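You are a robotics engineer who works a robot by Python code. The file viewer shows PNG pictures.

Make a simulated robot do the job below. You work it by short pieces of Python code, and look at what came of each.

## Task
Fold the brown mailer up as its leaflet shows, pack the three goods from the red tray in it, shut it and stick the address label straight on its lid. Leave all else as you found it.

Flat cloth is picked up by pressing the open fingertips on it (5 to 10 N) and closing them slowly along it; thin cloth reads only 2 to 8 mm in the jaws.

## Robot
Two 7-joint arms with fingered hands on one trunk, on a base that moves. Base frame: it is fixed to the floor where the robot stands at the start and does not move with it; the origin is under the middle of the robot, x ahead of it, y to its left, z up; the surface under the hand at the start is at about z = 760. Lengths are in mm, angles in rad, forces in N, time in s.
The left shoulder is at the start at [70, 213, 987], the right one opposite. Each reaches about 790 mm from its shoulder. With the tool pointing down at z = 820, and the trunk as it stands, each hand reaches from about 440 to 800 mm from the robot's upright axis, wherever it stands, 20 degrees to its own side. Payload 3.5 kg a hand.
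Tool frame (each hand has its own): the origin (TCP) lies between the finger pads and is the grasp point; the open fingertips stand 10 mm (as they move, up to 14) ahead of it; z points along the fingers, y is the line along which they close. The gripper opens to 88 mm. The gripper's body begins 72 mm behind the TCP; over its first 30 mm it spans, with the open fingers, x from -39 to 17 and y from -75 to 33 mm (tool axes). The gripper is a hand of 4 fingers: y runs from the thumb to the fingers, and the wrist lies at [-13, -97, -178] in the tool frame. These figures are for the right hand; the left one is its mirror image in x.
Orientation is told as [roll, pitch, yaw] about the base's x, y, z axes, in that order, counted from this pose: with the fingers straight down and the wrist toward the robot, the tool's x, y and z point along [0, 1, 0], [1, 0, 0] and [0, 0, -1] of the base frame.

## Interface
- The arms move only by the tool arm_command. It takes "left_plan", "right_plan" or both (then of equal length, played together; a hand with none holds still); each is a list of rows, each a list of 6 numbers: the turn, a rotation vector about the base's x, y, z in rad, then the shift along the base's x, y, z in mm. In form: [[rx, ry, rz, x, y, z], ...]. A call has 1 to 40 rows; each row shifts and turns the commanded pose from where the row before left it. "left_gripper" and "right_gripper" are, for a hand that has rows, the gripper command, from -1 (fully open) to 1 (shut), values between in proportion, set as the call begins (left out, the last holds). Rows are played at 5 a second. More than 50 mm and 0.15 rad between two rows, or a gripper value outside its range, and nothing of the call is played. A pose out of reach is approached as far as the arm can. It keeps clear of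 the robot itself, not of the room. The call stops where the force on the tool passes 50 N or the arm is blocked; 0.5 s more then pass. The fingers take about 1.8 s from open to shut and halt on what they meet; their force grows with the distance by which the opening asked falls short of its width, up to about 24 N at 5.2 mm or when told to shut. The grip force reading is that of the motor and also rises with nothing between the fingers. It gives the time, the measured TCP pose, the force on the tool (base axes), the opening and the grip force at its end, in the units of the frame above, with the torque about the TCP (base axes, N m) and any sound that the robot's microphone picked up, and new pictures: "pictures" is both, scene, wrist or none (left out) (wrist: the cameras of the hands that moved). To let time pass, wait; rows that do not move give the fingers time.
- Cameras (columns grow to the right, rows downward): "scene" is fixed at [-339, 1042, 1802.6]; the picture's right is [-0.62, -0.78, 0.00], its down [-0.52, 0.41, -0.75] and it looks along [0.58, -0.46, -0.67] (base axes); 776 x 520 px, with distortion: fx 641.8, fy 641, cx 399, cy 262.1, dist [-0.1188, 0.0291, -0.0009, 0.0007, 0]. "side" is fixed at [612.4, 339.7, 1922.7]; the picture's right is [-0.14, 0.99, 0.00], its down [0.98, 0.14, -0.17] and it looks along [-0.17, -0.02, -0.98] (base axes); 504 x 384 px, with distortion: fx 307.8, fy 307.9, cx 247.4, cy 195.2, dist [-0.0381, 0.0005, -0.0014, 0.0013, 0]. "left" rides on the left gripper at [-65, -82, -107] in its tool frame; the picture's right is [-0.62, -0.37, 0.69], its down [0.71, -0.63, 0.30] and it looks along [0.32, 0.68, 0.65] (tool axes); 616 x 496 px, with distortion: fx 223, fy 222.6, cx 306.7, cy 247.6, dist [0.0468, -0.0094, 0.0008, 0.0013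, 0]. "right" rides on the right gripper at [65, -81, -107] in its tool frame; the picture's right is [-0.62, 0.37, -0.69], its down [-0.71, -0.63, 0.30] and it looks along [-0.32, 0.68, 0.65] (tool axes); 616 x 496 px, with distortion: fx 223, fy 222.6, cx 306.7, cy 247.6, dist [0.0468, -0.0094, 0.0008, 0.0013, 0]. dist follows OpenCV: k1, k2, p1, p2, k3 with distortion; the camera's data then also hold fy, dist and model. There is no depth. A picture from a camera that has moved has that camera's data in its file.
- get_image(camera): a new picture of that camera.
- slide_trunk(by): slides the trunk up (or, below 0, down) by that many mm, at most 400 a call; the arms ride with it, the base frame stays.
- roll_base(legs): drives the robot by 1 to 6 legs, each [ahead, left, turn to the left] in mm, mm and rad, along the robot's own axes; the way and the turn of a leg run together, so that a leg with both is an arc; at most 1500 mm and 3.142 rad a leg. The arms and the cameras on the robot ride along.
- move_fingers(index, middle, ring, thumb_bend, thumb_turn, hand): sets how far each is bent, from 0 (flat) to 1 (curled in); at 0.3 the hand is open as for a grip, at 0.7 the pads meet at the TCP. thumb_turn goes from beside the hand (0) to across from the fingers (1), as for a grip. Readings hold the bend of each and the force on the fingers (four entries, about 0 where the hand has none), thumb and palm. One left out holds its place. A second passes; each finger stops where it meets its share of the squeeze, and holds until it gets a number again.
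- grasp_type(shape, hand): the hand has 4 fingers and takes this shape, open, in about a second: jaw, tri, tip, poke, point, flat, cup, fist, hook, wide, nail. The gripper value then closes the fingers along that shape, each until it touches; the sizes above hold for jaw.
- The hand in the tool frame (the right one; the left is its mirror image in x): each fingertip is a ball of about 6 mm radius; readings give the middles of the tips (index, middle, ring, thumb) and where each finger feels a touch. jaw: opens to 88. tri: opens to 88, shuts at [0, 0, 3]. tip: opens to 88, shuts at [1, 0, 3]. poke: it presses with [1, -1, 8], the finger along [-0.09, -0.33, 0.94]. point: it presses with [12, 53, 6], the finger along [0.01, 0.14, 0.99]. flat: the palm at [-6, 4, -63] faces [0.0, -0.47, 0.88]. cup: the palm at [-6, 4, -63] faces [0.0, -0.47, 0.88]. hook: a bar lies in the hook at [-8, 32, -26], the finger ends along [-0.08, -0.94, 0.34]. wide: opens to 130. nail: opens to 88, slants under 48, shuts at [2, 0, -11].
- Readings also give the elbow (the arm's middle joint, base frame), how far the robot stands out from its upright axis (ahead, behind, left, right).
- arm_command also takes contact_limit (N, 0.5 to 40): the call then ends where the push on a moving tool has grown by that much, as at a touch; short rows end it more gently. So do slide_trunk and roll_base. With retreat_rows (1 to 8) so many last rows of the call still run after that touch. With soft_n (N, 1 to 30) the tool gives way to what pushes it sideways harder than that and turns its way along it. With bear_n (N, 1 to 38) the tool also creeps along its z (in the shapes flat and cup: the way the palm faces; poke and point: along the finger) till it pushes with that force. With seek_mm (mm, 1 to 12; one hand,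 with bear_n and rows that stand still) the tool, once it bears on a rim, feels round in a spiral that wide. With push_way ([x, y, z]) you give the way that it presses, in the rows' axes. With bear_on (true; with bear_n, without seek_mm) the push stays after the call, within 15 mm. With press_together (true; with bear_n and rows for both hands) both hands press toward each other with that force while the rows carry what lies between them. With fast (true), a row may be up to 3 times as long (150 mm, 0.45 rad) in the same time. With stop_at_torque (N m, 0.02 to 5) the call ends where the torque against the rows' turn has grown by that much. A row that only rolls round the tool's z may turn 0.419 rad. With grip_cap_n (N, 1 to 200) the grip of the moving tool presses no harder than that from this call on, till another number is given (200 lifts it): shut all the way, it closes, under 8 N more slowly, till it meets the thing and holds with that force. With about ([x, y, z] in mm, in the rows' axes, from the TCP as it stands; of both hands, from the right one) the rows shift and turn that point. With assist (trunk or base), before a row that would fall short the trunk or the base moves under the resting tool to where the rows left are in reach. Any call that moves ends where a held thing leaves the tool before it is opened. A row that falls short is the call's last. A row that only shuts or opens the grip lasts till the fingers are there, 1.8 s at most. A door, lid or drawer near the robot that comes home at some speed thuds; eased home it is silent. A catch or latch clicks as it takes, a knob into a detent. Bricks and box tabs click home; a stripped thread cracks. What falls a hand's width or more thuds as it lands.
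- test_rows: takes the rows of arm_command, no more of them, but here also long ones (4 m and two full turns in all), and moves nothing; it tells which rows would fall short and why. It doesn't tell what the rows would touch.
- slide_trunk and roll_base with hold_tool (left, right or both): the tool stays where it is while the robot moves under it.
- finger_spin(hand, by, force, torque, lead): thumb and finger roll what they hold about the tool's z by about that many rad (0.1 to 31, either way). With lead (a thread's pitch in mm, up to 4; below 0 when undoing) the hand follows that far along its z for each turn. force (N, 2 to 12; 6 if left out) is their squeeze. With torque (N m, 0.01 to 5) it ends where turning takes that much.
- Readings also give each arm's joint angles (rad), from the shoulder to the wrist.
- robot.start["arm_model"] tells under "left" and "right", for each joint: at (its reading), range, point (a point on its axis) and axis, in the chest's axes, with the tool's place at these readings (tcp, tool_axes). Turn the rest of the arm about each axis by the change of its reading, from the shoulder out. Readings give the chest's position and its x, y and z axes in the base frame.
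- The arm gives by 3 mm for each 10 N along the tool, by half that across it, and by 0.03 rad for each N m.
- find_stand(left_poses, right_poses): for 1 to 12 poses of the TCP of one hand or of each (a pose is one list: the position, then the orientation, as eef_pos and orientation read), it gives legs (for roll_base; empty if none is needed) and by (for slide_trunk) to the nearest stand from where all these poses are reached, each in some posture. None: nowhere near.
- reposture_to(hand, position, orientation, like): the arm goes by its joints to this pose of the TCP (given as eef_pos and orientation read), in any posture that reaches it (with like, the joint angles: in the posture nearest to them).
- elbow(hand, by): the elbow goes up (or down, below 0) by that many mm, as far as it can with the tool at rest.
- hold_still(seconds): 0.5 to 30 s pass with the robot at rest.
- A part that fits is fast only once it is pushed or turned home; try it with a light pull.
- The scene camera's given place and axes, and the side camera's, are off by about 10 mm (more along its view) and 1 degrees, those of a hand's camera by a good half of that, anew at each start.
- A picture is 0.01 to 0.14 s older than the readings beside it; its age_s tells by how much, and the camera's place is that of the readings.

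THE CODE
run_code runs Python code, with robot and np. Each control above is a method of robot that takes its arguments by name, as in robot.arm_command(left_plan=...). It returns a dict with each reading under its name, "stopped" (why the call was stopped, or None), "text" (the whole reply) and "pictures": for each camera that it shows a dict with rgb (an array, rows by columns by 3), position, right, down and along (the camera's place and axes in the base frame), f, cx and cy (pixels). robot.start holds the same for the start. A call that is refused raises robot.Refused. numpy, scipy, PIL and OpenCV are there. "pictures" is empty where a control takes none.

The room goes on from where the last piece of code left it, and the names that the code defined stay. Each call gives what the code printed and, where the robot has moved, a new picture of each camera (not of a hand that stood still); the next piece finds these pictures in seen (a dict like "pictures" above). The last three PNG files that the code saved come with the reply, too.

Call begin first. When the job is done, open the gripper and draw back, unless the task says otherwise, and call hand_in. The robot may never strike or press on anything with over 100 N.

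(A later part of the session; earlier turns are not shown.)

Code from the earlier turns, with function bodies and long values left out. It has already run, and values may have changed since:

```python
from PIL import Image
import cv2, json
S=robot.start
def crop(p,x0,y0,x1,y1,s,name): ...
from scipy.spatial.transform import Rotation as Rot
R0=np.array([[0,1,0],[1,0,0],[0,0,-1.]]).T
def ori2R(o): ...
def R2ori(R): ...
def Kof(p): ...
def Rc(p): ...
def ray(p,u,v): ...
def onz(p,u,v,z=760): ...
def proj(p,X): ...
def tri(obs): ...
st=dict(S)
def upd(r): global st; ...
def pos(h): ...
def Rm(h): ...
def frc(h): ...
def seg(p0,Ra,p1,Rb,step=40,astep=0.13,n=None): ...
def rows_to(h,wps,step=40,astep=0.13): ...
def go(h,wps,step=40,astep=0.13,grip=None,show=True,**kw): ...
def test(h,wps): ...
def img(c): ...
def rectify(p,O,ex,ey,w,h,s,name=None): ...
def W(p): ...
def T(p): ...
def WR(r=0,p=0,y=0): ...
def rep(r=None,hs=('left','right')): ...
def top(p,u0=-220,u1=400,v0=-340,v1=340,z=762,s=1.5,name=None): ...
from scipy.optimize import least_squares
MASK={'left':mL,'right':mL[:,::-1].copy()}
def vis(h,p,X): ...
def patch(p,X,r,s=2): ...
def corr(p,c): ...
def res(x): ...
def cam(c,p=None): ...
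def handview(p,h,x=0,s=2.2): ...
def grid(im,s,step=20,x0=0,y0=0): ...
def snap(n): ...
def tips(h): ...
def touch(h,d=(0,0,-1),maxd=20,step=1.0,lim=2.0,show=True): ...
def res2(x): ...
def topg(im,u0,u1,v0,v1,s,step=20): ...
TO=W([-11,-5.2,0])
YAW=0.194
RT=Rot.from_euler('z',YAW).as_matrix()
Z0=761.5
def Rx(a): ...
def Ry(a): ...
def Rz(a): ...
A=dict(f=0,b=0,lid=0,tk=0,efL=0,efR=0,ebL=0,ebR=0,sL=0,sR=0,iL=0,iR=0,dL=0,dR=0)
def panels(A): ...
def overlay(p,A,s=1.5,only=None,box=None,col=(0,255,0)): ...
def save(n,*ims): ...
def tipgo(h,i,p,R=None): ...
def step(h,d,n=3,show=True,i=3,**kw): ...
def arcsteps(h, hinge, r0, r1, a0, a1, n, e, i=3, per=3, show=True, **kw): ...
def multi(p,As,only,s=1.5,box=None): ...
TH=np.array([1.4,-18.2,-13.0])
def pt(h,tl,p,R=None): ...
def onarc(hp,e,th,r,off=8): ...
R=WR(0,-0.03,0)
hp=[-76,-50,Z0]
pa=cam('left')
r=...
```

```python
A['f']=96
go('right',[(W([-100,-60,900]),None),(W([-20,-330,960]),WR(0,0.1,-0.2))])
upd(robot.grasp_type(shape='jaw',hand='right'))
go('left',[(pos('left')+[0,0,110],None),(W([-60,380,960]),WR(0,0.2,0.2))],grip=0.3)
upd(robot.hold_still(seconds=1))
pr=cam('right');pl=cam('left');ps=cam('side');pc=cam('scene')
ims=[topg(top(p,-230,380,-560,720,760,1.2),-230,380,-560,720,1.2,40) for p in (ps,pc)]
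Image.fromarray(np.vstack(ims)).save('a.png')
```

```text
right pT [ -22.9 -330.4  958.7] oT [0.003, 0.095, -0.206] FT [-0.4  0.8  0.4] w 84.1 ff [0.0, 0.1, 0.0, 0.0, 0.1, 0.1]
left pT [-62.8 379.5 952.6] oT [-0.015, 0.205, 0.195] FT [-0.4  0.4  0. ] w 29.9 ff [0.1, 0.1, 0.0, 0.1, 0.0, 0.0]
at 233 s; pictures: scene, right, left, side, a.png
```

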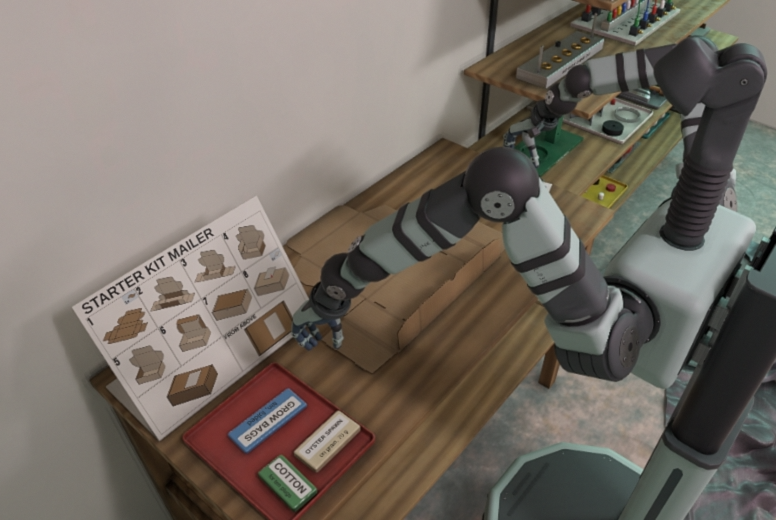

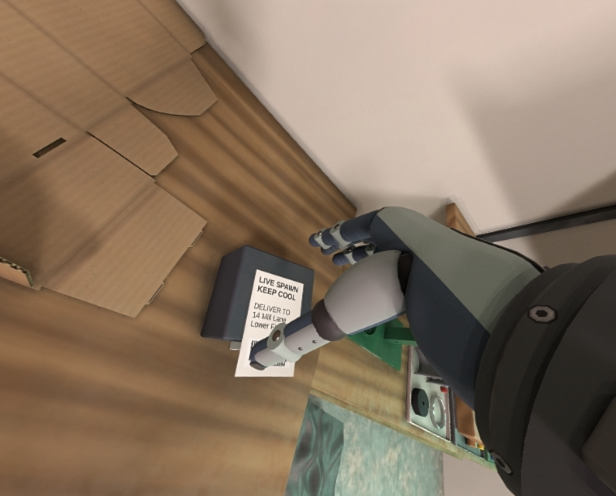

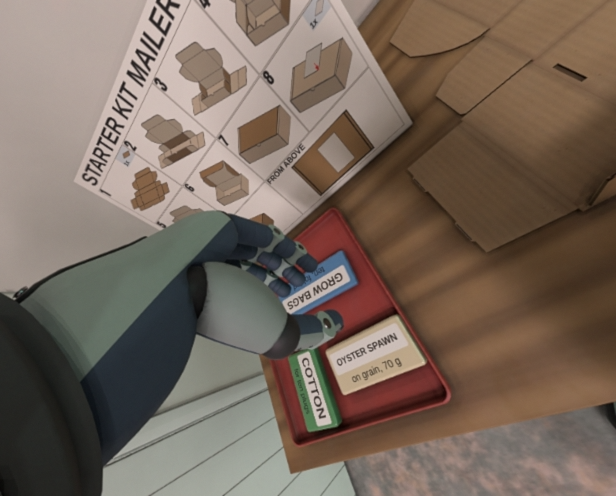

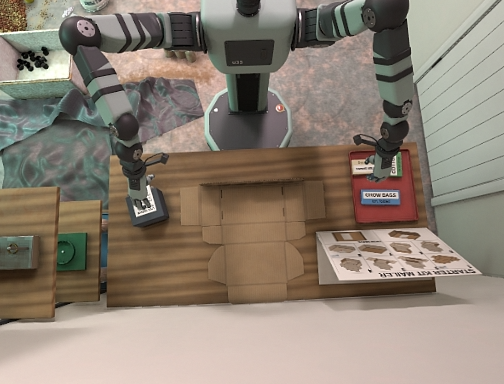

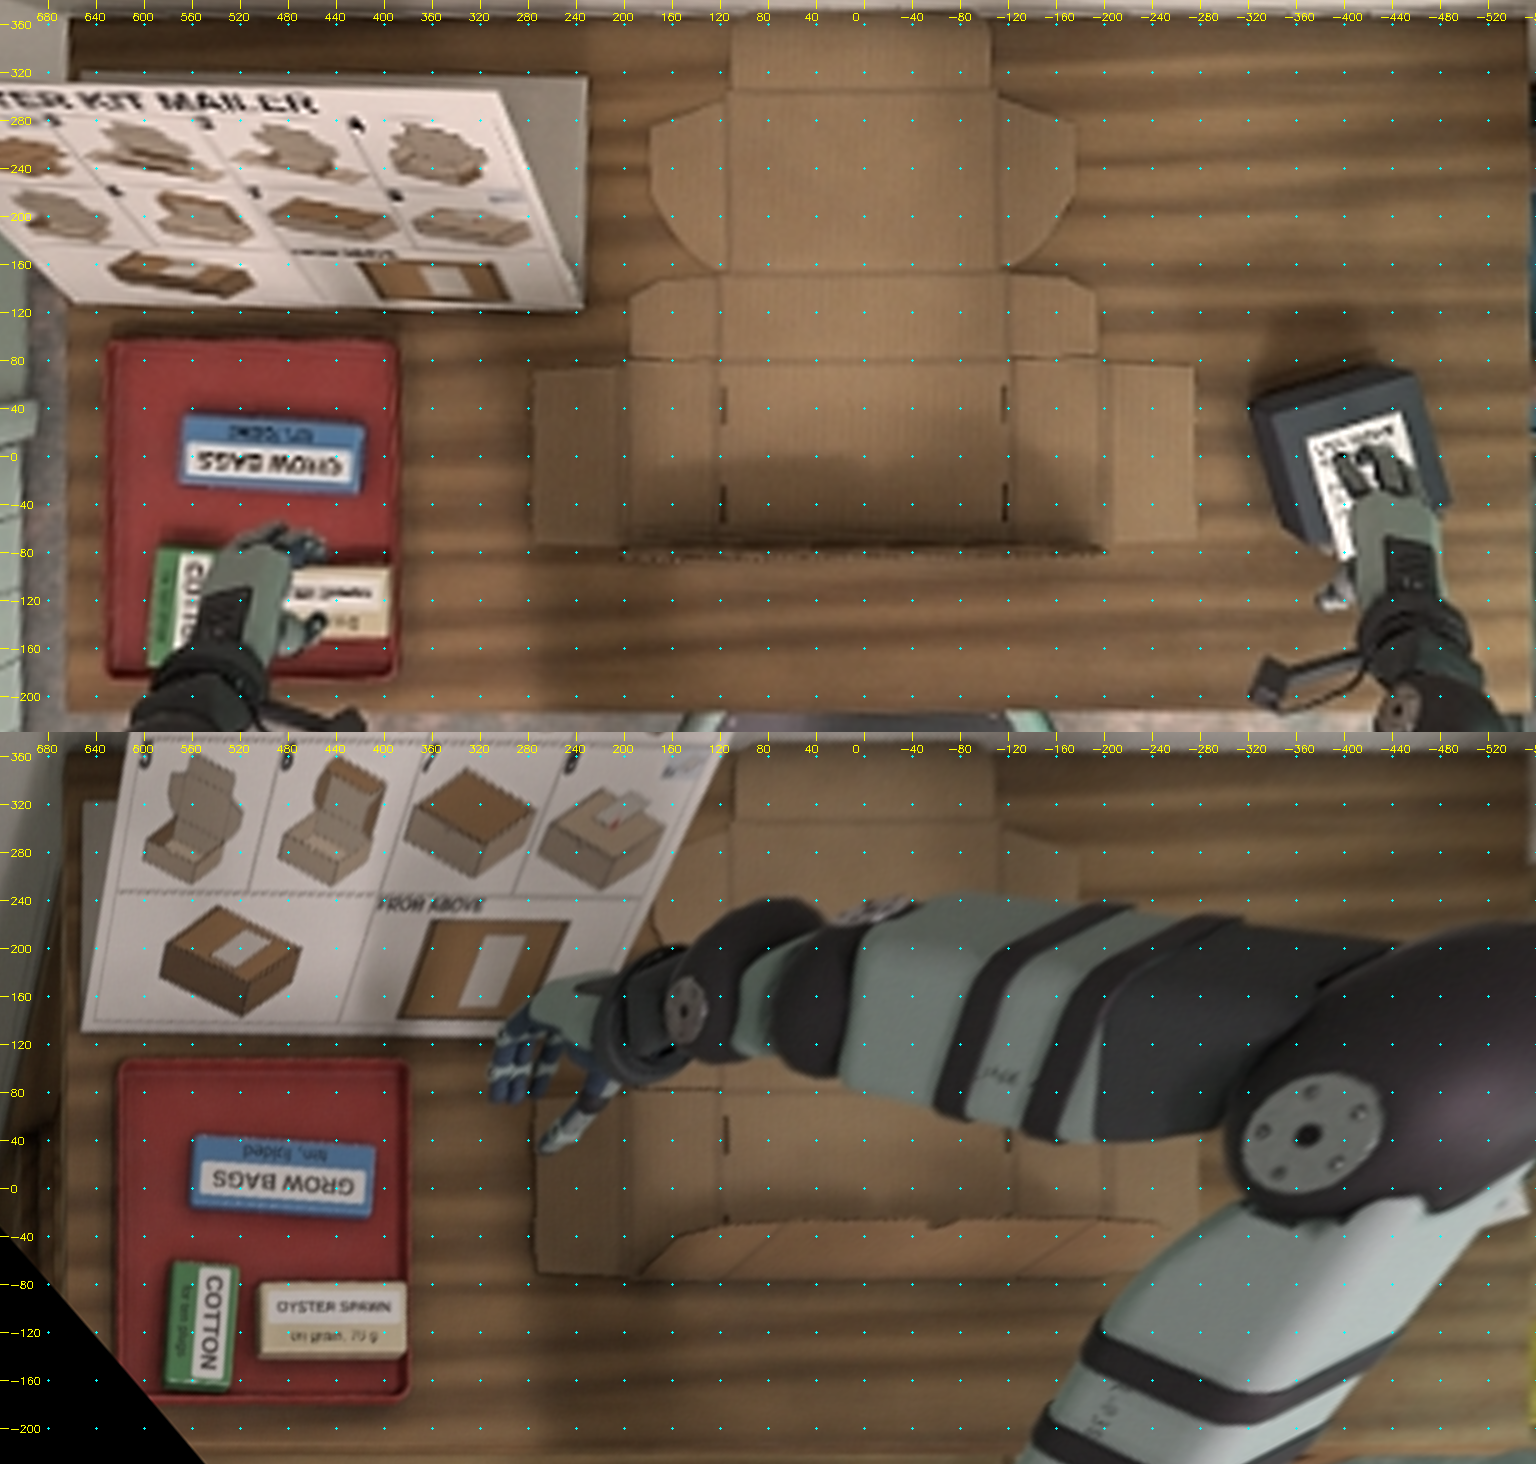

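```python
import time
def HR(h,yaw=0,pitch=0,roll=0):
    # yaw about up, then pitch about the hand's side axis, then roll about the flat fingers' axis (supination +), radians
    s=1 if h=='left' else -1
    ax=np.array([0.88,0,-0.47]); ax/=np.linalg.norm(ax)
    return RT@Rot.from_euler('z',yaw).as_matrix()@Rot.from_euler('y',pitch).as_matrix()@Rot.from_rotvec(-s*roll*ax).as_matrix()@R0
def go2(wl,wr,step=40,astep=0.13,gl=None,gr=None,show=True,**kw):
    rl=[];rr=[];pl_,Rl=pos('left'),Rm('left');pr_,Rr=pos('right'),Rm('right')
    for a,b in zip(wl,wr):
        p1=pl_ if a[0] is None else np.array(a[0],float);R1=Rl if a[1] is None else a[1]
        p2=pr_ if b[0] is None else np.array(b[0],float);R2=Rr if b[1] is None else b[1]
        n=max(len(seg(pl_,Rl,p1,R1,step,astep)),len(seg(pr_,Rr,p2,R2,step,astep)))
        rl+=seg(pl_,Rl,p1,R1,n=n);rr+=seg(pr_,Rr,p2,R2,n=n);pl_,Rl,pr_,Rr=p1,R1,p2,R2
    while rl:
        a=dict(left_plan=rl[:40],right_plan=rr[:40]);rl=rl[40:];rr=rr[40:]
        if gl is not None:a['left_gripper']=gl
        if gr is not None:a['right_gripper']=gr
        r=upd(robot.arm_command(**a,**kw))
        if r['stopped']:break
    if show: rep(r)
    return r
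FL=np.array([-9.5,81.3,-20.9])
Rl=HR('left',-np.pi/2,-0.35)
print(RT.T@Rl, RT.T@HR('left',-np.pi/2,-0.35,0.7))
test('left',[pt('left',FL,[20,230,850],HR('left',-1.3,-0.2)),pt('left',FL,[30,220,775],Rl),pt('left',FL,[30,90,771],Rl),pt('left',FL,[-8,100,820],HR('left',-1.7,-0.35,0.5)),pt('left',FL,[-42,100,815],HR('left',-1.75,-0.35,0.7))])
go('right',[(W([-70,-45,880]),WR(0,0.1,0))],grip=0.0)
upd(robot.hold_still(seconds=1))
save('a.png',multi(cam('right'),[dict(A,f=a) for a in (85,90,95)],['f','base'],2,(0,0,450,496)))
```

```text
[[ 1.   0.   0. ]
 [ 0.  -0.9 -0.3]
 [ 0.   0.3 -0.9]] [[ 0.8  0.3 -0.6]
 [ 0.1 -0.9 -0.4]
 [-0.6  0.2 -0.7]]
left hand would fall short: row 2, 3 (row 2: the arm is stretched; short by 24.0 mm and 0.087 rad; another posture of the arm reaches the last pose; with assist the robot looks for a place from which the rows are in reach)
left fingertips at the last pose, as now bent (base frame): [[356.0, 466.0, 781.0], [368.0, 468.0, 770.0], [380.0, 470.0, 764.0], [347.0, 507.0, 767.0]]
right pT [-70.7 -47.8 878.1] oT [0.001, 0.105, -0.001] FT [ 0.3 -1.1  0.8] w 43.5 ff [0.1, 0.0, 0.1, 0.1, 0.1, 0.0]
at 237 s; pictures: scene, right, side, a.png
```

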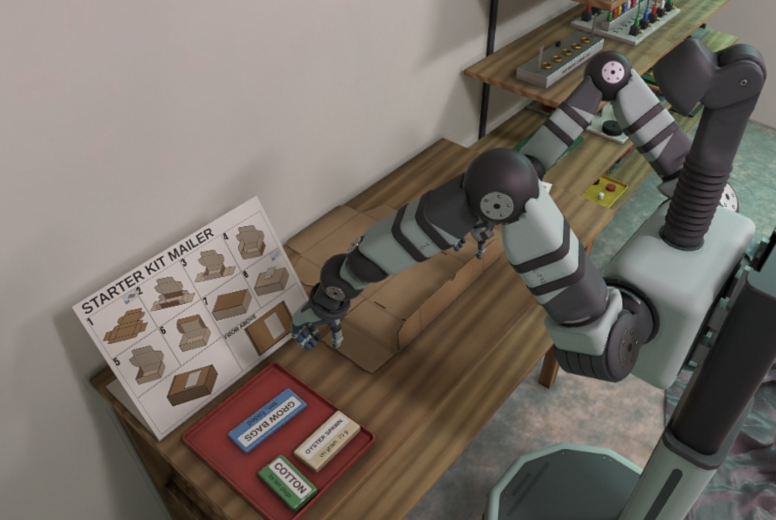

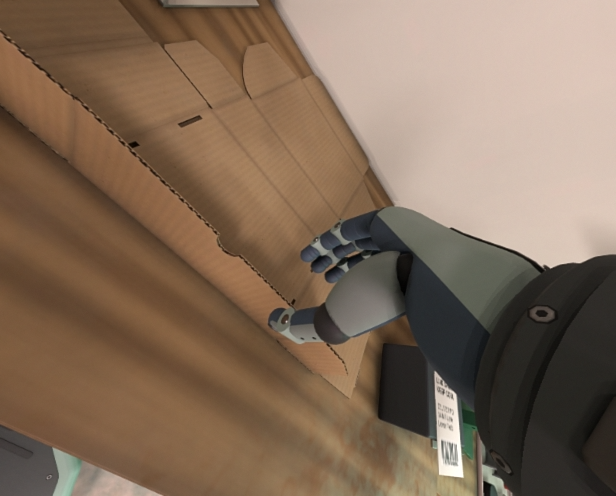

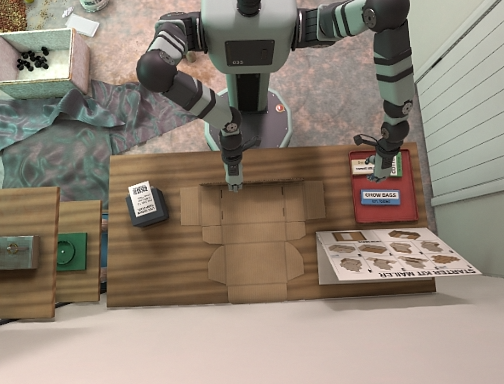

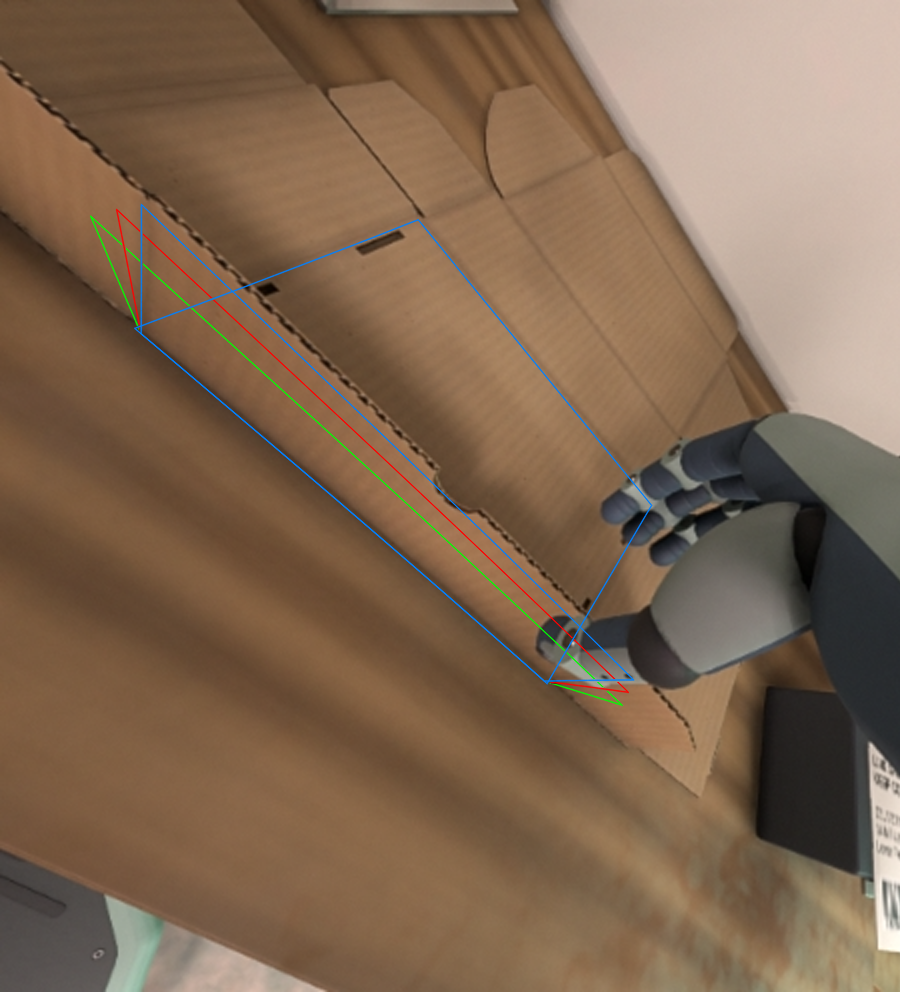

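```python
AM=S['arm_model']
def fk(h,q):
    m=AM[h];R=np.eye(3);t=np.zeros(3);pts=[]
    for i in range(7):
        a=np.array(m['axis'][i]);p=np.array(m['point'][i]);pts.append(R@p+t)
        Ri=Rot.from_rotvec(a/np.linalg.norm(a)*(q[i]-m['at'][i])).as_matrix(); t=R@(p-Ri@p)+t; R=R@Ri
    return R@np.array(m['tcp'])+t,R@np.array(m['tool_axes']).T,np.array(pts)
def chest(): return np.array(st['chest position'],float),np.array(st['chest axes'],float).T
def ik(h,p,R,q0=None,dch=(0,0,0),w=0.02):
    c,C=chest(); c=c+RT@np.array(dch,float); pt_=C.T@(p-c);Rt=C.T@R; lo,hi=np.array(AM[h]['range']).T
    q0=np.array(st[h+'_joint angles'] if q0 is None else q0); q0=np.clip(q0,lo+1e-3,hi-1e-3)
    def f(q):
        a,b,_=fk(h,q); return np.r_[(a-pt_)/100,Rot.from_matrix(b@Rt.T).as_rotvec(),w*(q-q0)*0.3,w*((q-(lo+hi)/2)/((hi-lo)/2))**3]
    s=least_squares(f,q0,bounds=(lo,hi)); return s.x,np.linalg.norm(s.fun[:3])*100,np.linalg.norm(s.fun[3:6]),T(c+C@fk(h,s.x)[2][3])
def chk(h,wps,dch=(0,0,0)):
    q=None
    for p,R in wps:
        q,e,a,el=ik(h,p,R,q,dch); print(h,T(p),'err %.0f %.2f'%(e,a),np.round(q,2).tolist(),'elbow',el)
go('right',[(W([-70,-150,950]),WR(0,0.1,0))],show=False)
go('left',[(W([-40,270,980]),WR(0,0.0,0))],show=False)
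r=upd(robot.roll_base(legs=[[0,130,0.016]])); print(r['robot x, y, heading'],r['stopped'])
r=upd(robot.slide_trunk(by=-40)); rep(r); print(T(st['chest position']))
Rl=HR('left',-1.62,-0.35)
chk('left',[pt('left',FL,[20,230,850],HR('left',-1.3,-0.2)),pt('left',FL,[38,215,775],Rl),pt('left',FL,[38,90,771],Rl),pt('left',FL,[-8,100,820],HR('left',-1.7,-0.35,0.5)),pt('left',FL,[-42,100,815],HR('left',-1.75,-0.35,0.7))])
test('right',[(W([-70,-40,812]),WR(0,0.1,0)),(W([-170,-40,812]),WR(0,0.1,0)),(W([-150,-40,920]),WR(0,0.3,0))])
```

```text
[-115.2, 362.7, 0.196] None
left pT [-43.3 409.9 938.3] oT [0.001, 0.0, 0.022] FT [-0.3 -1.  -0.6] w 29.9 ff [0.0, 0.0, 0.0, 0.0, 0.0, 0.1]
right pT [-65.  -11.5 913.3] oT [-0.006, 0.099, 0.015] FT [ 0.5  0.  -0.4] w 43.5 ff [0.1, 0.0, 0.0, 0.0, 0.1, 0.0]
[-538.8  138.6 1067.1]
left [  9.  305.3 813.4] err 0 0.00 [2.03, 0.42, 0.09, 1.41, -0.69, -0.54, -1.26] elbow [-216.7  469.1 1162.4]
left [ 50.9 283.7 727.5] err 0 0.00 [1.32, 0.34, 0.94, 0.45, -0.2, -1.31, -1.81] elbow [-198.6  427.4  980.3]
left [ 50.9 158.7 723.5] err 0 0.00 [1.34, 0.15, 0.93, 0.53, -0.16, -1.08, -1.73] elbow [-187.8  372.9  983.8]
left [-17.8 170.7 774.9] err 0 0.00 [1.47, 0.26, 0.93, 0.78, -0.06, -1.27, -1.37] elbow [-183.1  403.  1022. ]
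left [-58.7 172.3 774.6] err 0 0.00 [1.48, 0.29, 0.91, 0.89, -0.06, -1.31, -1.24] elbow [-185.2  413.8 1022.6]
every row is in reach
right fingertips at the last pose, as now bent (base frame): [[328.0, 271.0, 906.0], [332.0, 257.0, 907.0], [337.0, 244.0, 910.0], [278.0, 256.0, 925.0]]
at 242 s; pictures: scene, right, left, side
```

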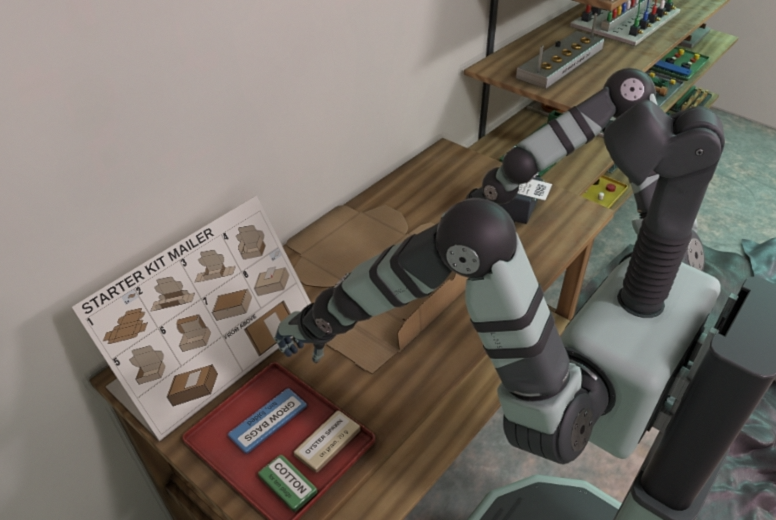

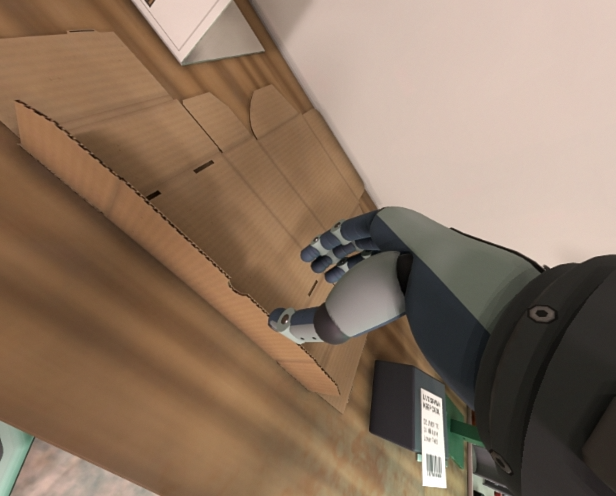

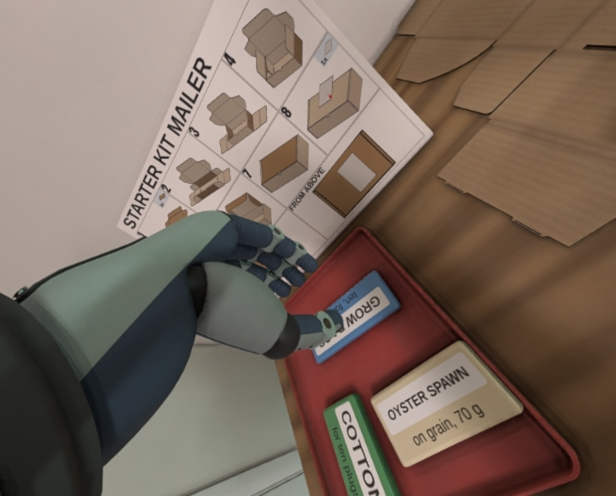

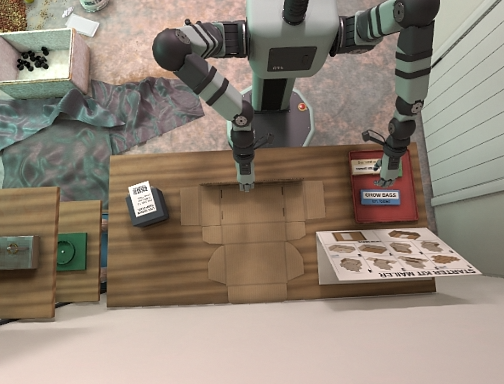

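```python
p0=cam('right')
go('right',[(W([-66,-40,860]),WR(0,0.1,0)),(W([-71,-40,810]),WR(0,0.1,0))],step=20)
r=upd(robot.arm_command(right_plan=[[0]*6]*6,right_gripper=1,grip_cap_n=14)); rep(r,('right',)); print(st['right_fingertips'],r.get('right_touch'))
go('right',[(W([-71,-40,816]),None),(W([-173,-40,816]),None),(W([-173,-40,811]),None)],step=10,contact_limit=10)
p1=cam('right')
save('a.png',overlay(p0,A,1.4),overlay(p1,A,1.4))
```

```text
right pT [-70.4 -38.7 807.4] oT [-0.003, 0.103, 0.0] FT [ 0.1 -0.   0.3] w 43.5 ff [0.0, 0.0, 0.0, 0.1, 0.0, 0.1]
right pT [-70.6 -38.4 807.3] oT [-0.003, 0.103, 0.002] FT [-0.5 -0.2 -0.3] w 0.1 ff [7.4, 2.1, 3.1, 0.0, 12.7, 0.0]
[[4.0, 1.4, 2.7], [-8.7, 1.7, 2.0], [-23.2, 2.2, 1.0], [0.5, -9.3, 2.0]] [[2.6, -1.7, 1.5], [-9.5, -1.8, 3.2], [-22.9, -2.1, 1.7], [0.4, -4.7, 1.8]]
right pT [-163.   -41.1  817.2] oT [-0.003, 0.103, 0.0] FT [-0.5 -0.  -0.2] w 0.1 ff [6.6, 1.5, 2.8, 0.0, 11.0, 0.1]
  >> right hand out of reach, approached as far as the arm can: row 12 (row 12: joint 4 at its end (1 is at the shoulder); short by 10.0 mm and 0.0 rad)
at 252 s; pictures: scene, right, side, a.png
```

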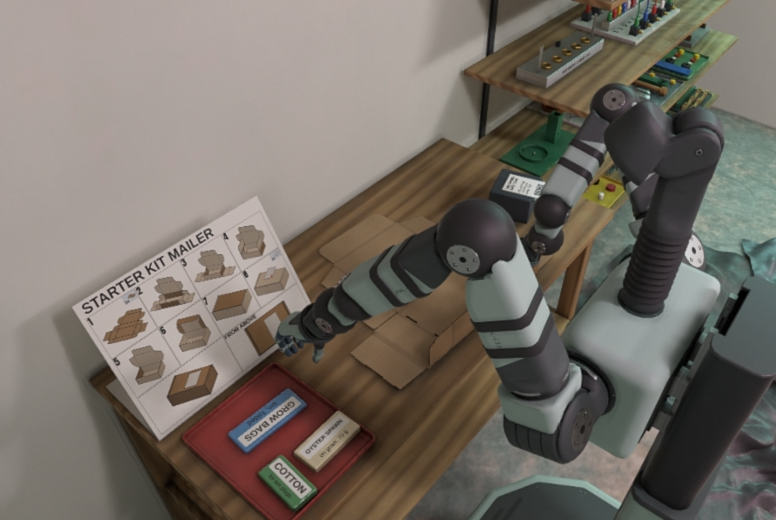

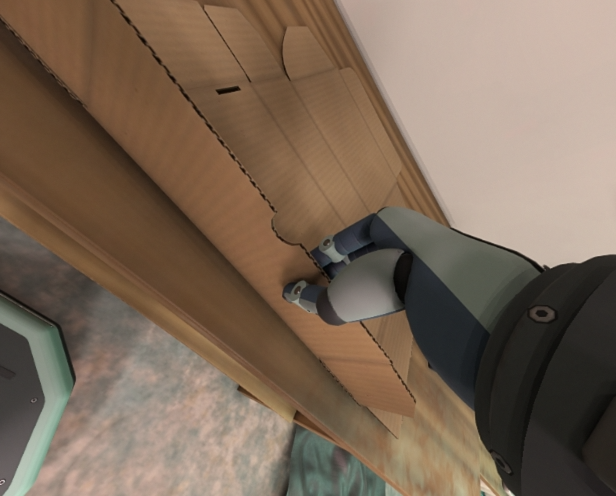

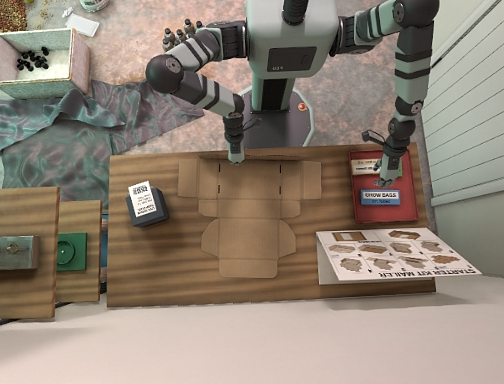

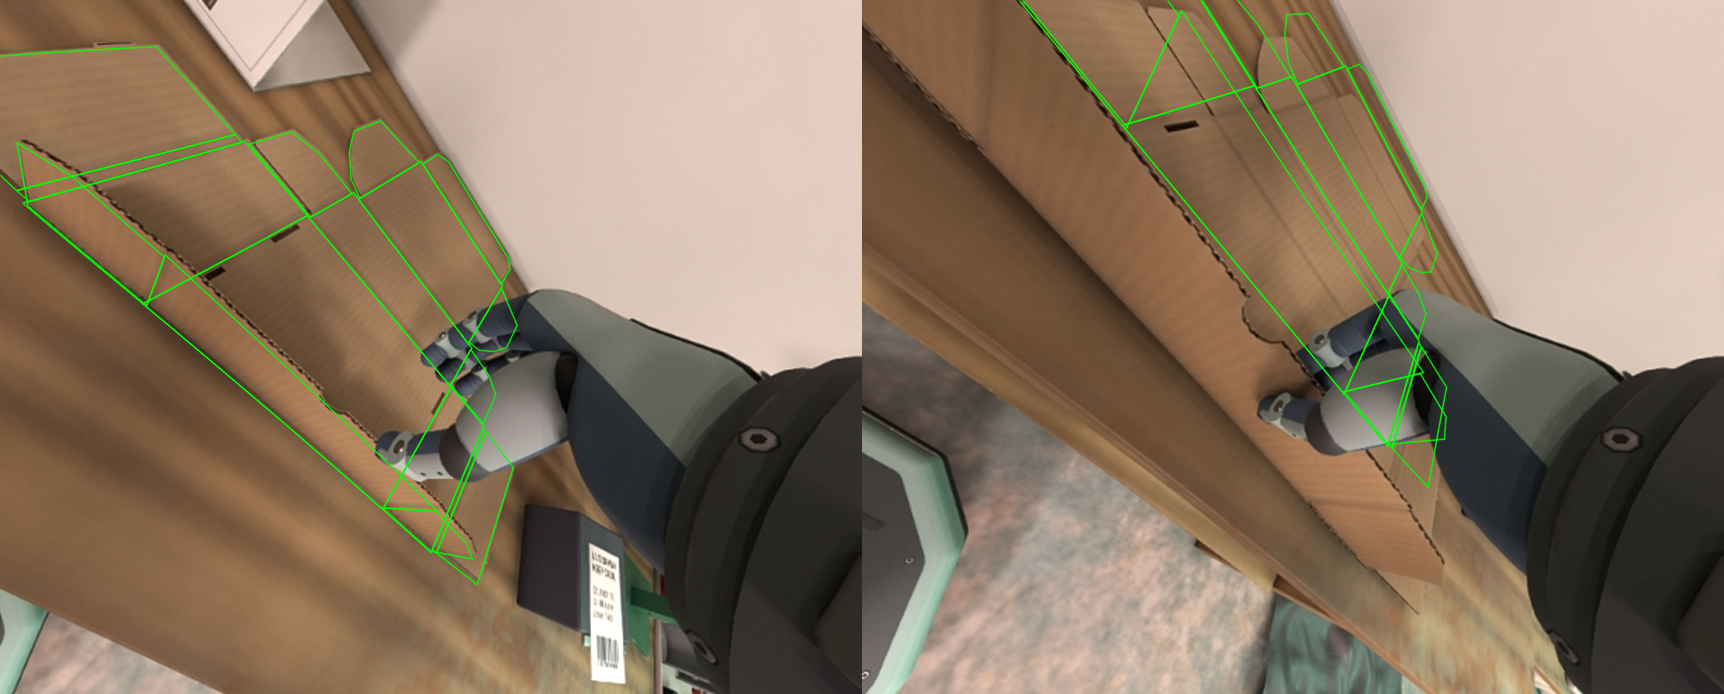

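```python
TO0=TO.copy();YAW0=YAW;RT0=RT.copy()
def W0(p): return TO0+RT0@np.array(p,float)
def T0(p): return RT0.T@(np.array(p,float)-TO0)
upd(robot.grasp_type(shape='flat',hand='left'))
go('left',[pt('left',FL,[0,330,900],HR('left',-0.8,-0.1)),pt('left',FL,[40,235,850],HR('left',-1.45,-0.25)),pt('left',FL,[48,222,810],HR('left',-1.62,-0.35))])
upd(robot.hold_still(seconds=1)); print(st['left_fingertips'])
go('right',[(W([-160,-40,830]),WR(0,0.14,0.055)),(W([-141,-38,915]),WR(0,0.33,0.055))],step=10,astep=0.03)
pa=cam('left');pb=cam('scene')
crop(pb,270,170,570,420,3.5,'a.png')
```

```text
left pT [ 61.2 291.2 760.6] oT [-0.003, -0.354, -1.619] FT [0.5 0.  0. ] w 0.1 ff [0.0, 0.0, 0.1, 0.0, 0.1, 0.0]
[[-9.8, 81.1, -20.9], [9.4, 88.4, -16.0], [27.8, 82.9, -21.2], [-34.3, 48.0, -38.8]]
right pT [-141.6  -37.5  913. ] oT [0.002, 0.323, 0.057] FT [-0.8 -0.5  0.3] w 0.1 ff [0.0, 0.0, 0.1, 0.0, 0.0, 0.0]
at 262 s; pictures: scene, right, left, side, a.png
```

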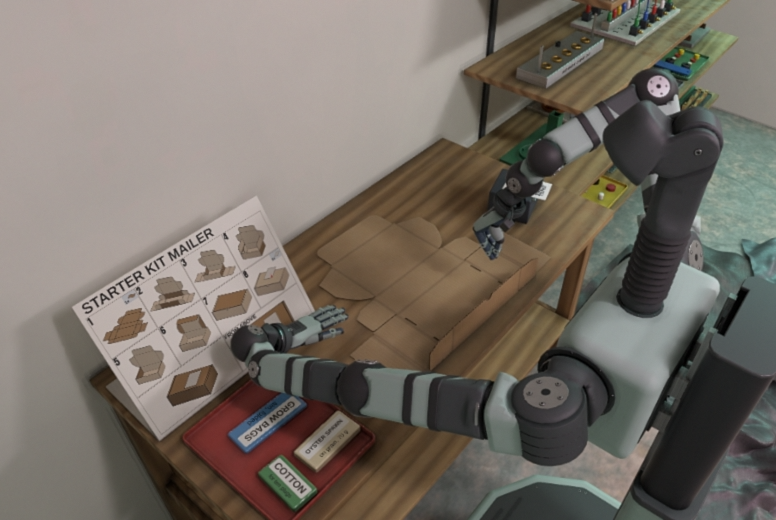

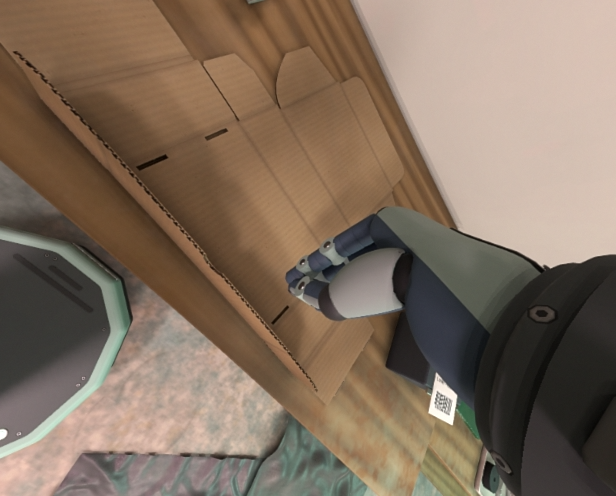

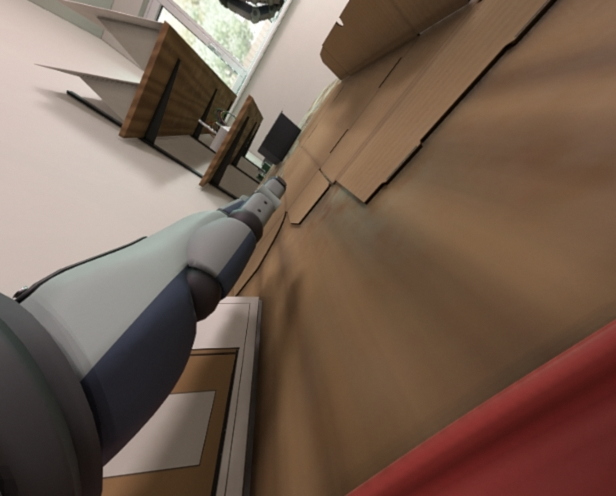

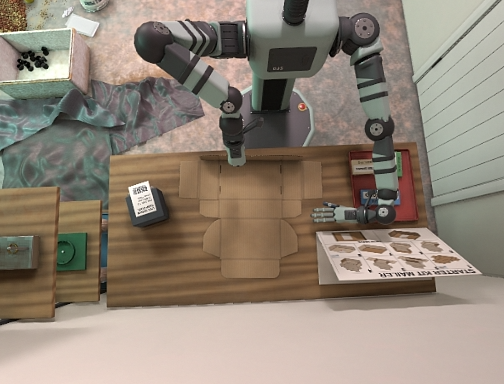

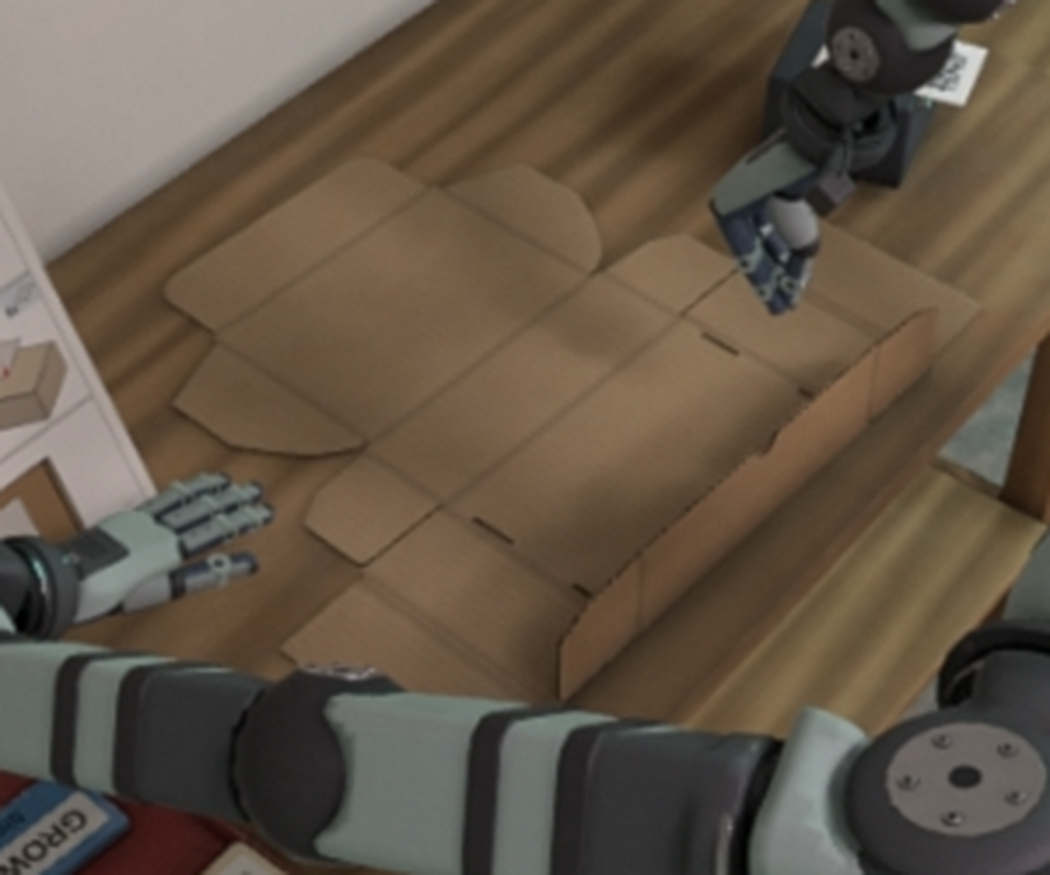

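```python
from scipy.optimize import minimize
from scipy.ndimage import map_coordinates
def inpoly(P2,Q2):
    ins=np.ones(len(P2),bool); a=Q2;b=np.roll(Q2,-1,0); sg=np.sign(np.sum(a[:,0]*b[:,1]-a[:,1]*b[:,0]))
    for x,y in zip(a,b):
        e=y-x; ins&=sg*(e[0]*(P2[:,1]-x[1])-e[1]*(P2[:,0]-x[0]))/np.linalg.norm(e)>-0.5
    return ins
def visible(X,o,P):
    v=np.ones(len(X),bool); d=X-o; L=np.linalg.norm(d,axis=1)
    for Q in P.values():
        e1=Q[1]-Q[0];e1=e1/np.linalg.norm(e1);n=np.cross(e1,Q[2]-Q[1]);n/=np.linalg.norm(n);e2=np.cross(n,e1)
        den=d@n; t=((Q[0]-o)@n)/np.where(abs(den)<1e-9,1e-9,den); H=o+t[:,None]*d
        v&=~((t>0)&((1-t)*L>4)&inpoly(np.c_[(H-Q[0])@e1,(H-Q[0])@e2],np.c_[(Q-Q[0])@e1,(Q-Q[0])@e2]))
    return v
def samples(A,only=None,d=8):
    P=panels(A);X=[];D=[]
    for n,Q in P.items():
        if only and n not in only: continue
        for a,b in zip(Q,np.roll(Q,-1,0)):
            L=np.linalg.norm(b-a);k=max(1,int(round(L/d+1e-3))); t=(np.arange(k)+.5)/k; X.append(a+np.outer(t,b-a));D.append(np.tile((b-a)/L,(k,1)))
    if not only or 'base' in only:
        for s_ in(1,-1):
            for u in (41,-41):
                t=np.linspace(-14,14,8);X.append(np.c_[u+t,0*t+s_*117,0*t+763]);D.append(np.tile([1.,0,0],(8,1)))
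    return np.vstack(X),np.vstack(D),P
def fproj(p,X):
    c=(X-p['position'])@Rc(p).T; z=np.maximum(c[:,2],1e-3);x=c[:,0]/z;y=c[:,1]/z;k1,k2,p1,p2,k3=p['dist'];r2=np.minimum(x*x+y*y,5)
    f=1+k1*r2+k2*r2*r2
    return np.c_[(x*f+2*p1*x*y+p2*(r2+2*x*x))*p['f']+p['cx'],(y*f+p1*(r2+2*y*y)+2*p2*x*y)*p.get('fy',p['f'])+p['cy']],(c[:,2]>15)&(r2<4)
def fit(views,keys=(),pose=True,only=None,sig=(5,2.5,1.2),apply=True,pose0=(0,0,0)):
    global TO,YAW,RT
    J0=[]
    for h,p in views:
        I=cv2.GaussianBlur(np.log(p['rgb'].astype('f4')+10),(0,0),0.8);gx=cv2.Sobel(I,-1,1,0)/8;gy=cv2.Sobel(I,-1,0,1)/8
        J=np.stack([(gx*gx).sum(2),(gx*gy).sum(2),(gy*gy).sum(2)],2); m=np.sqrt(J[...,0]+J[...,2])+1e-6; J0.append(J/(m*(m+0.03))[...,None])
    x=np.r_[pose0,[A[k] for k in keys]].astype(float)
    def geo(x):
        a=dict(A);a.update(zip(keys,x[3:]));X,D,P=samples(a,only);R=RT@Rot.from_euler('z',x[2]/150).as_matrix();o=W([x[0],x[1],0]);return X,D,P,R,o
    for sg in sig:
        X,D,P,R,o=geo(x);V=[];Js=[]
        for (h,p),J in zip(views,J0):
            v=visible(X,R.T@(p['position']-o),P);uv,ok=fproj(p,X@R.T+o);H,Wd=J.shape[:2];ok&=(uv[:,0]>3)&(uv[:,0]<Wd-4)&(uv[:,1]>3)&(uv[:,1]<H-4)
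            if h in MASK: ok[ok]&=MASK[h][uv[ok,1].astype(int),uv[ok,0].astype(int)]==0
            V.append(v&ok);Js.append(cv2.GaussianBlur(J,(0,0),sg*(1 if h in MASK else 0.6)))
        def cost(y):
            xx=x.copy(); xx[(0 if pose else 3):]=y; X,D,P,R,o=geo(xx);c=0
            for (h,p),v,J in zip(views,V,Js):
                if not v.any(): continue
                uv,_=fproj(p,X[v]@R.T+o);t=fproj(p,(X[v]+D[v])@R.T+o)[0]-uv;t/=np.linalg.norm(t,axis=1)[:,None]+1e-9
                j=[map_coordinates(J[...,i],uv[:,::-1].T,order=1) for i in range(3)]
                c-=np.sum((j[0]-j[2])*(t[:,1]**2-t[:,0]**2)-4*j[1]*t[:,0]*t[:,1])
            return c
        y=x[(0 if pose else 3):]; s=minimize(cost,y,method='Nelder-Mead',options=dict(initial_simplex=np.vstack([y,y+np.eye(len(y))*sg*0.8]),xatol=0.1,fatol=1e-3,maxfev=500)); x[(0 if pose else 3):]=s.x
    print('fit du,dv %.1f %.1f dyaw %.3f'%(x[0],x[1],x[2]/150),{k:round(float(v),1) for k,v in zip(keys,x[3:])},'score %.2f'%(-s.fun/max(1,sum(v.sum() for v in V))))
    if apply:
        A.update(zip(keys,x[3:]));TO=W([x[0],x[1],0]);YAW+=x[2]/150;RT=Rot.from_euler('z',YAW).as_matrix();print('box in table frame',T0(TO)[:2],round(YAW-YAW0,3))
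def views(*cs): return [(c,cam(c)) for c in cs]
def show(vs,only=None,A_=None,s=1.3,name='a.png'):
    ims=[]
    for h,p in vs:
        if h in MASK: ims.append(overlay(p,A_ or A,s,only))
        else:
            c=proj(p,W([30,0,820]))[0];w,hh,k=(130,125,2*s) if h=='scene' else (80,80,3*s)
            ims.append(overlay(p,A_ or A,k,only,(c[0]-w,max(0,c[1]-hh),c[0]+w,c[1]+hh)))
    save(name,*ims)
vs=views('right','scene','side')
t0=time.time();fit(vs,pose0=(-98,-14,-0.06*150));fit(vs,['f'],sig=(2.5,1.2));print(time.time()-t0)
show(vs,s=1.1)
```

```text
fit du,dv -88.6 -1.5 dyaw -0.051 {} score 0.39
box in table frame [-88.6  -1.5] -0.051
fit du,dv 0.5 0.7 dyaw 0.001 {'f': 90.3} score 0.39
box in table frame [-88.1  -0.9] -0.051
6.034518480300903
at 262 s; pictures: a.png
```

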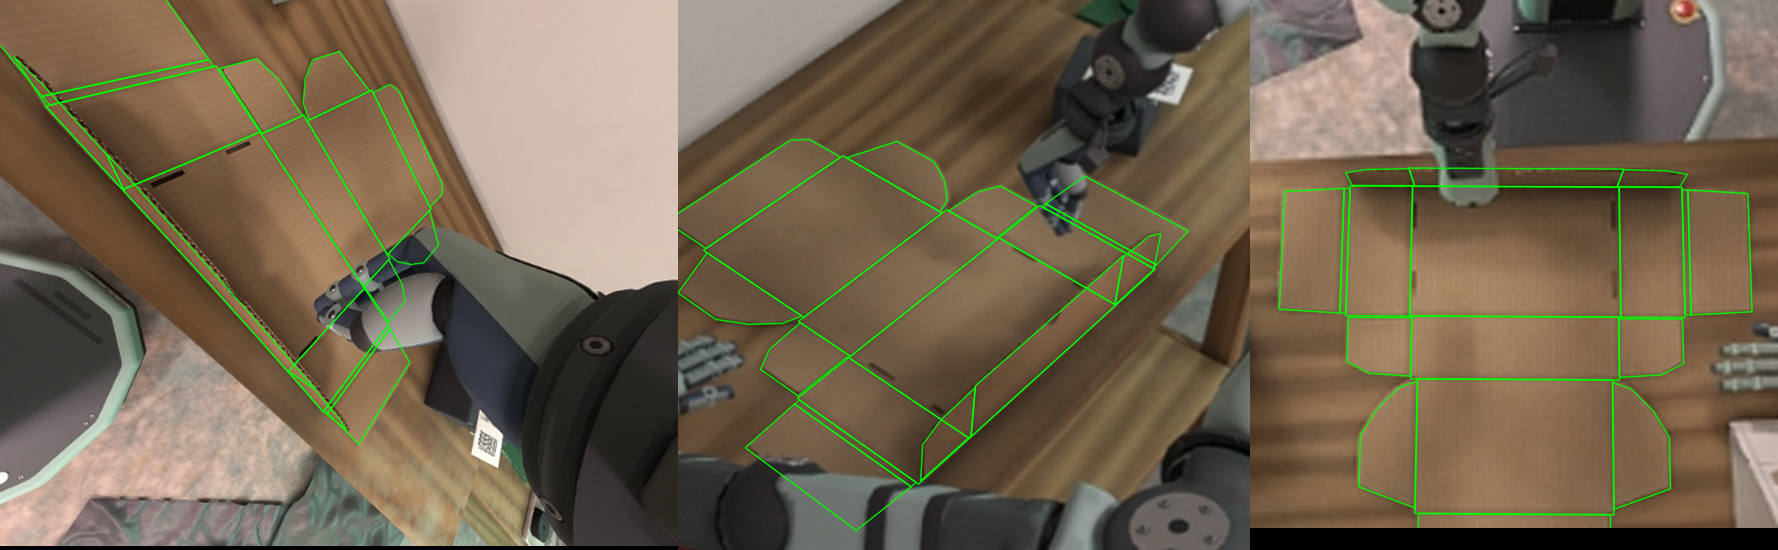

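```python
go('right',[(W([-74,-32,870]),WR(0,0.1,0))],grip=0.0,show=False)
upd(robot.hold_still(seconds=1))
go('right',[(W([-77,-32,800]),WR(0,0.1,0))],step=20)
r=upd(robot.arm_command(right_plan=[[0]*6]*6,right_gripper=1,grip_cap_n=200)); rep(r,('right',)); print(st['right_fingertips'],r.get('right_touch'))
r=upd(robot.hold_still(seconds=2)); print(st['right_finger forces'],st['right_fingertips'],r.get('right_touch'))
ims=[cam('right')['rgb'][150:420,180:420]]
for k in range(3):
    r=upd(robot.arm_command(right_plan=[[*(RT@[0,0.011,0.006]),*(RT@[1,0,5])]]*2)); print(T(pos('right')),st['right_finger forces'],RT.T@frc('right'),r['stopped'])
    ims.append(cam('right')['rgb'][150:420,180:420])
save('a.png',*[cv2.resize(i,None,fx=1.8,fy=1.8,interpolation=cv2.INTER_CUBIC) for i in ims])
```

```text
right pT [-77.1 -33.2 799.5] oT [-0.001, 0.106, -0.002] FT [ 0.1  0.5 -0.1] w 43.3 ff [0.1, 0.0, 0.0, 0.0, 0.0, 0.0]
right pT [-74.  -32.8 799.2] oT [-0.002, 0.104, -0.0] FT [ 0.2 -0.4  0.1] w 0.0 ff [13.6, 4.6, 4.0, 0.1, 22.2, 0.0]
[[5.4, 1.6, 3.1], [-8.0, 3.2, 1.9], [-23.2, 3.0, 0.2], [0.3, -7.2, 1.3]] [[5.3, 0.6, 2.5], [-8.6, -1.6, 2.3], [-22.6, -1.2, 0.2], [0.2, -4.8, 1.4]]
[13.5, 4.5, 3.9, 0.0, 22.2, 0.0] [[5.4, 1.6, 3.1], [-8.0, 3.2, 1.9], [-23.2, 3.0, 0.2], [0.3, -7.2, 1.3]] [[5.0, 0.1, 3.2], [-7.7, -1.5, 2.6], [-22.8, -1.2, 0.1], [0.1, -3.9, 2.3]]
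[-73.8 -30.1 809.3] [14.1, 4.5, 3.3, 0.0, 21.7, 0.0] [-0.5  0.2 -1.4] None
[-70.5 -31.8 818.4] [14.2, 4.5, 3.2, 0.1, 21.8, 0.1] [ 0.9 -0.  -1.4] None
[-69.2 -32.8 829.1] [14.3, 4.6, 3.1, 0.1, 21.7, 0.1] [ 0.3  0.6 -0.3] None
at 273 s; pictures: scene, right, side, a.png
```

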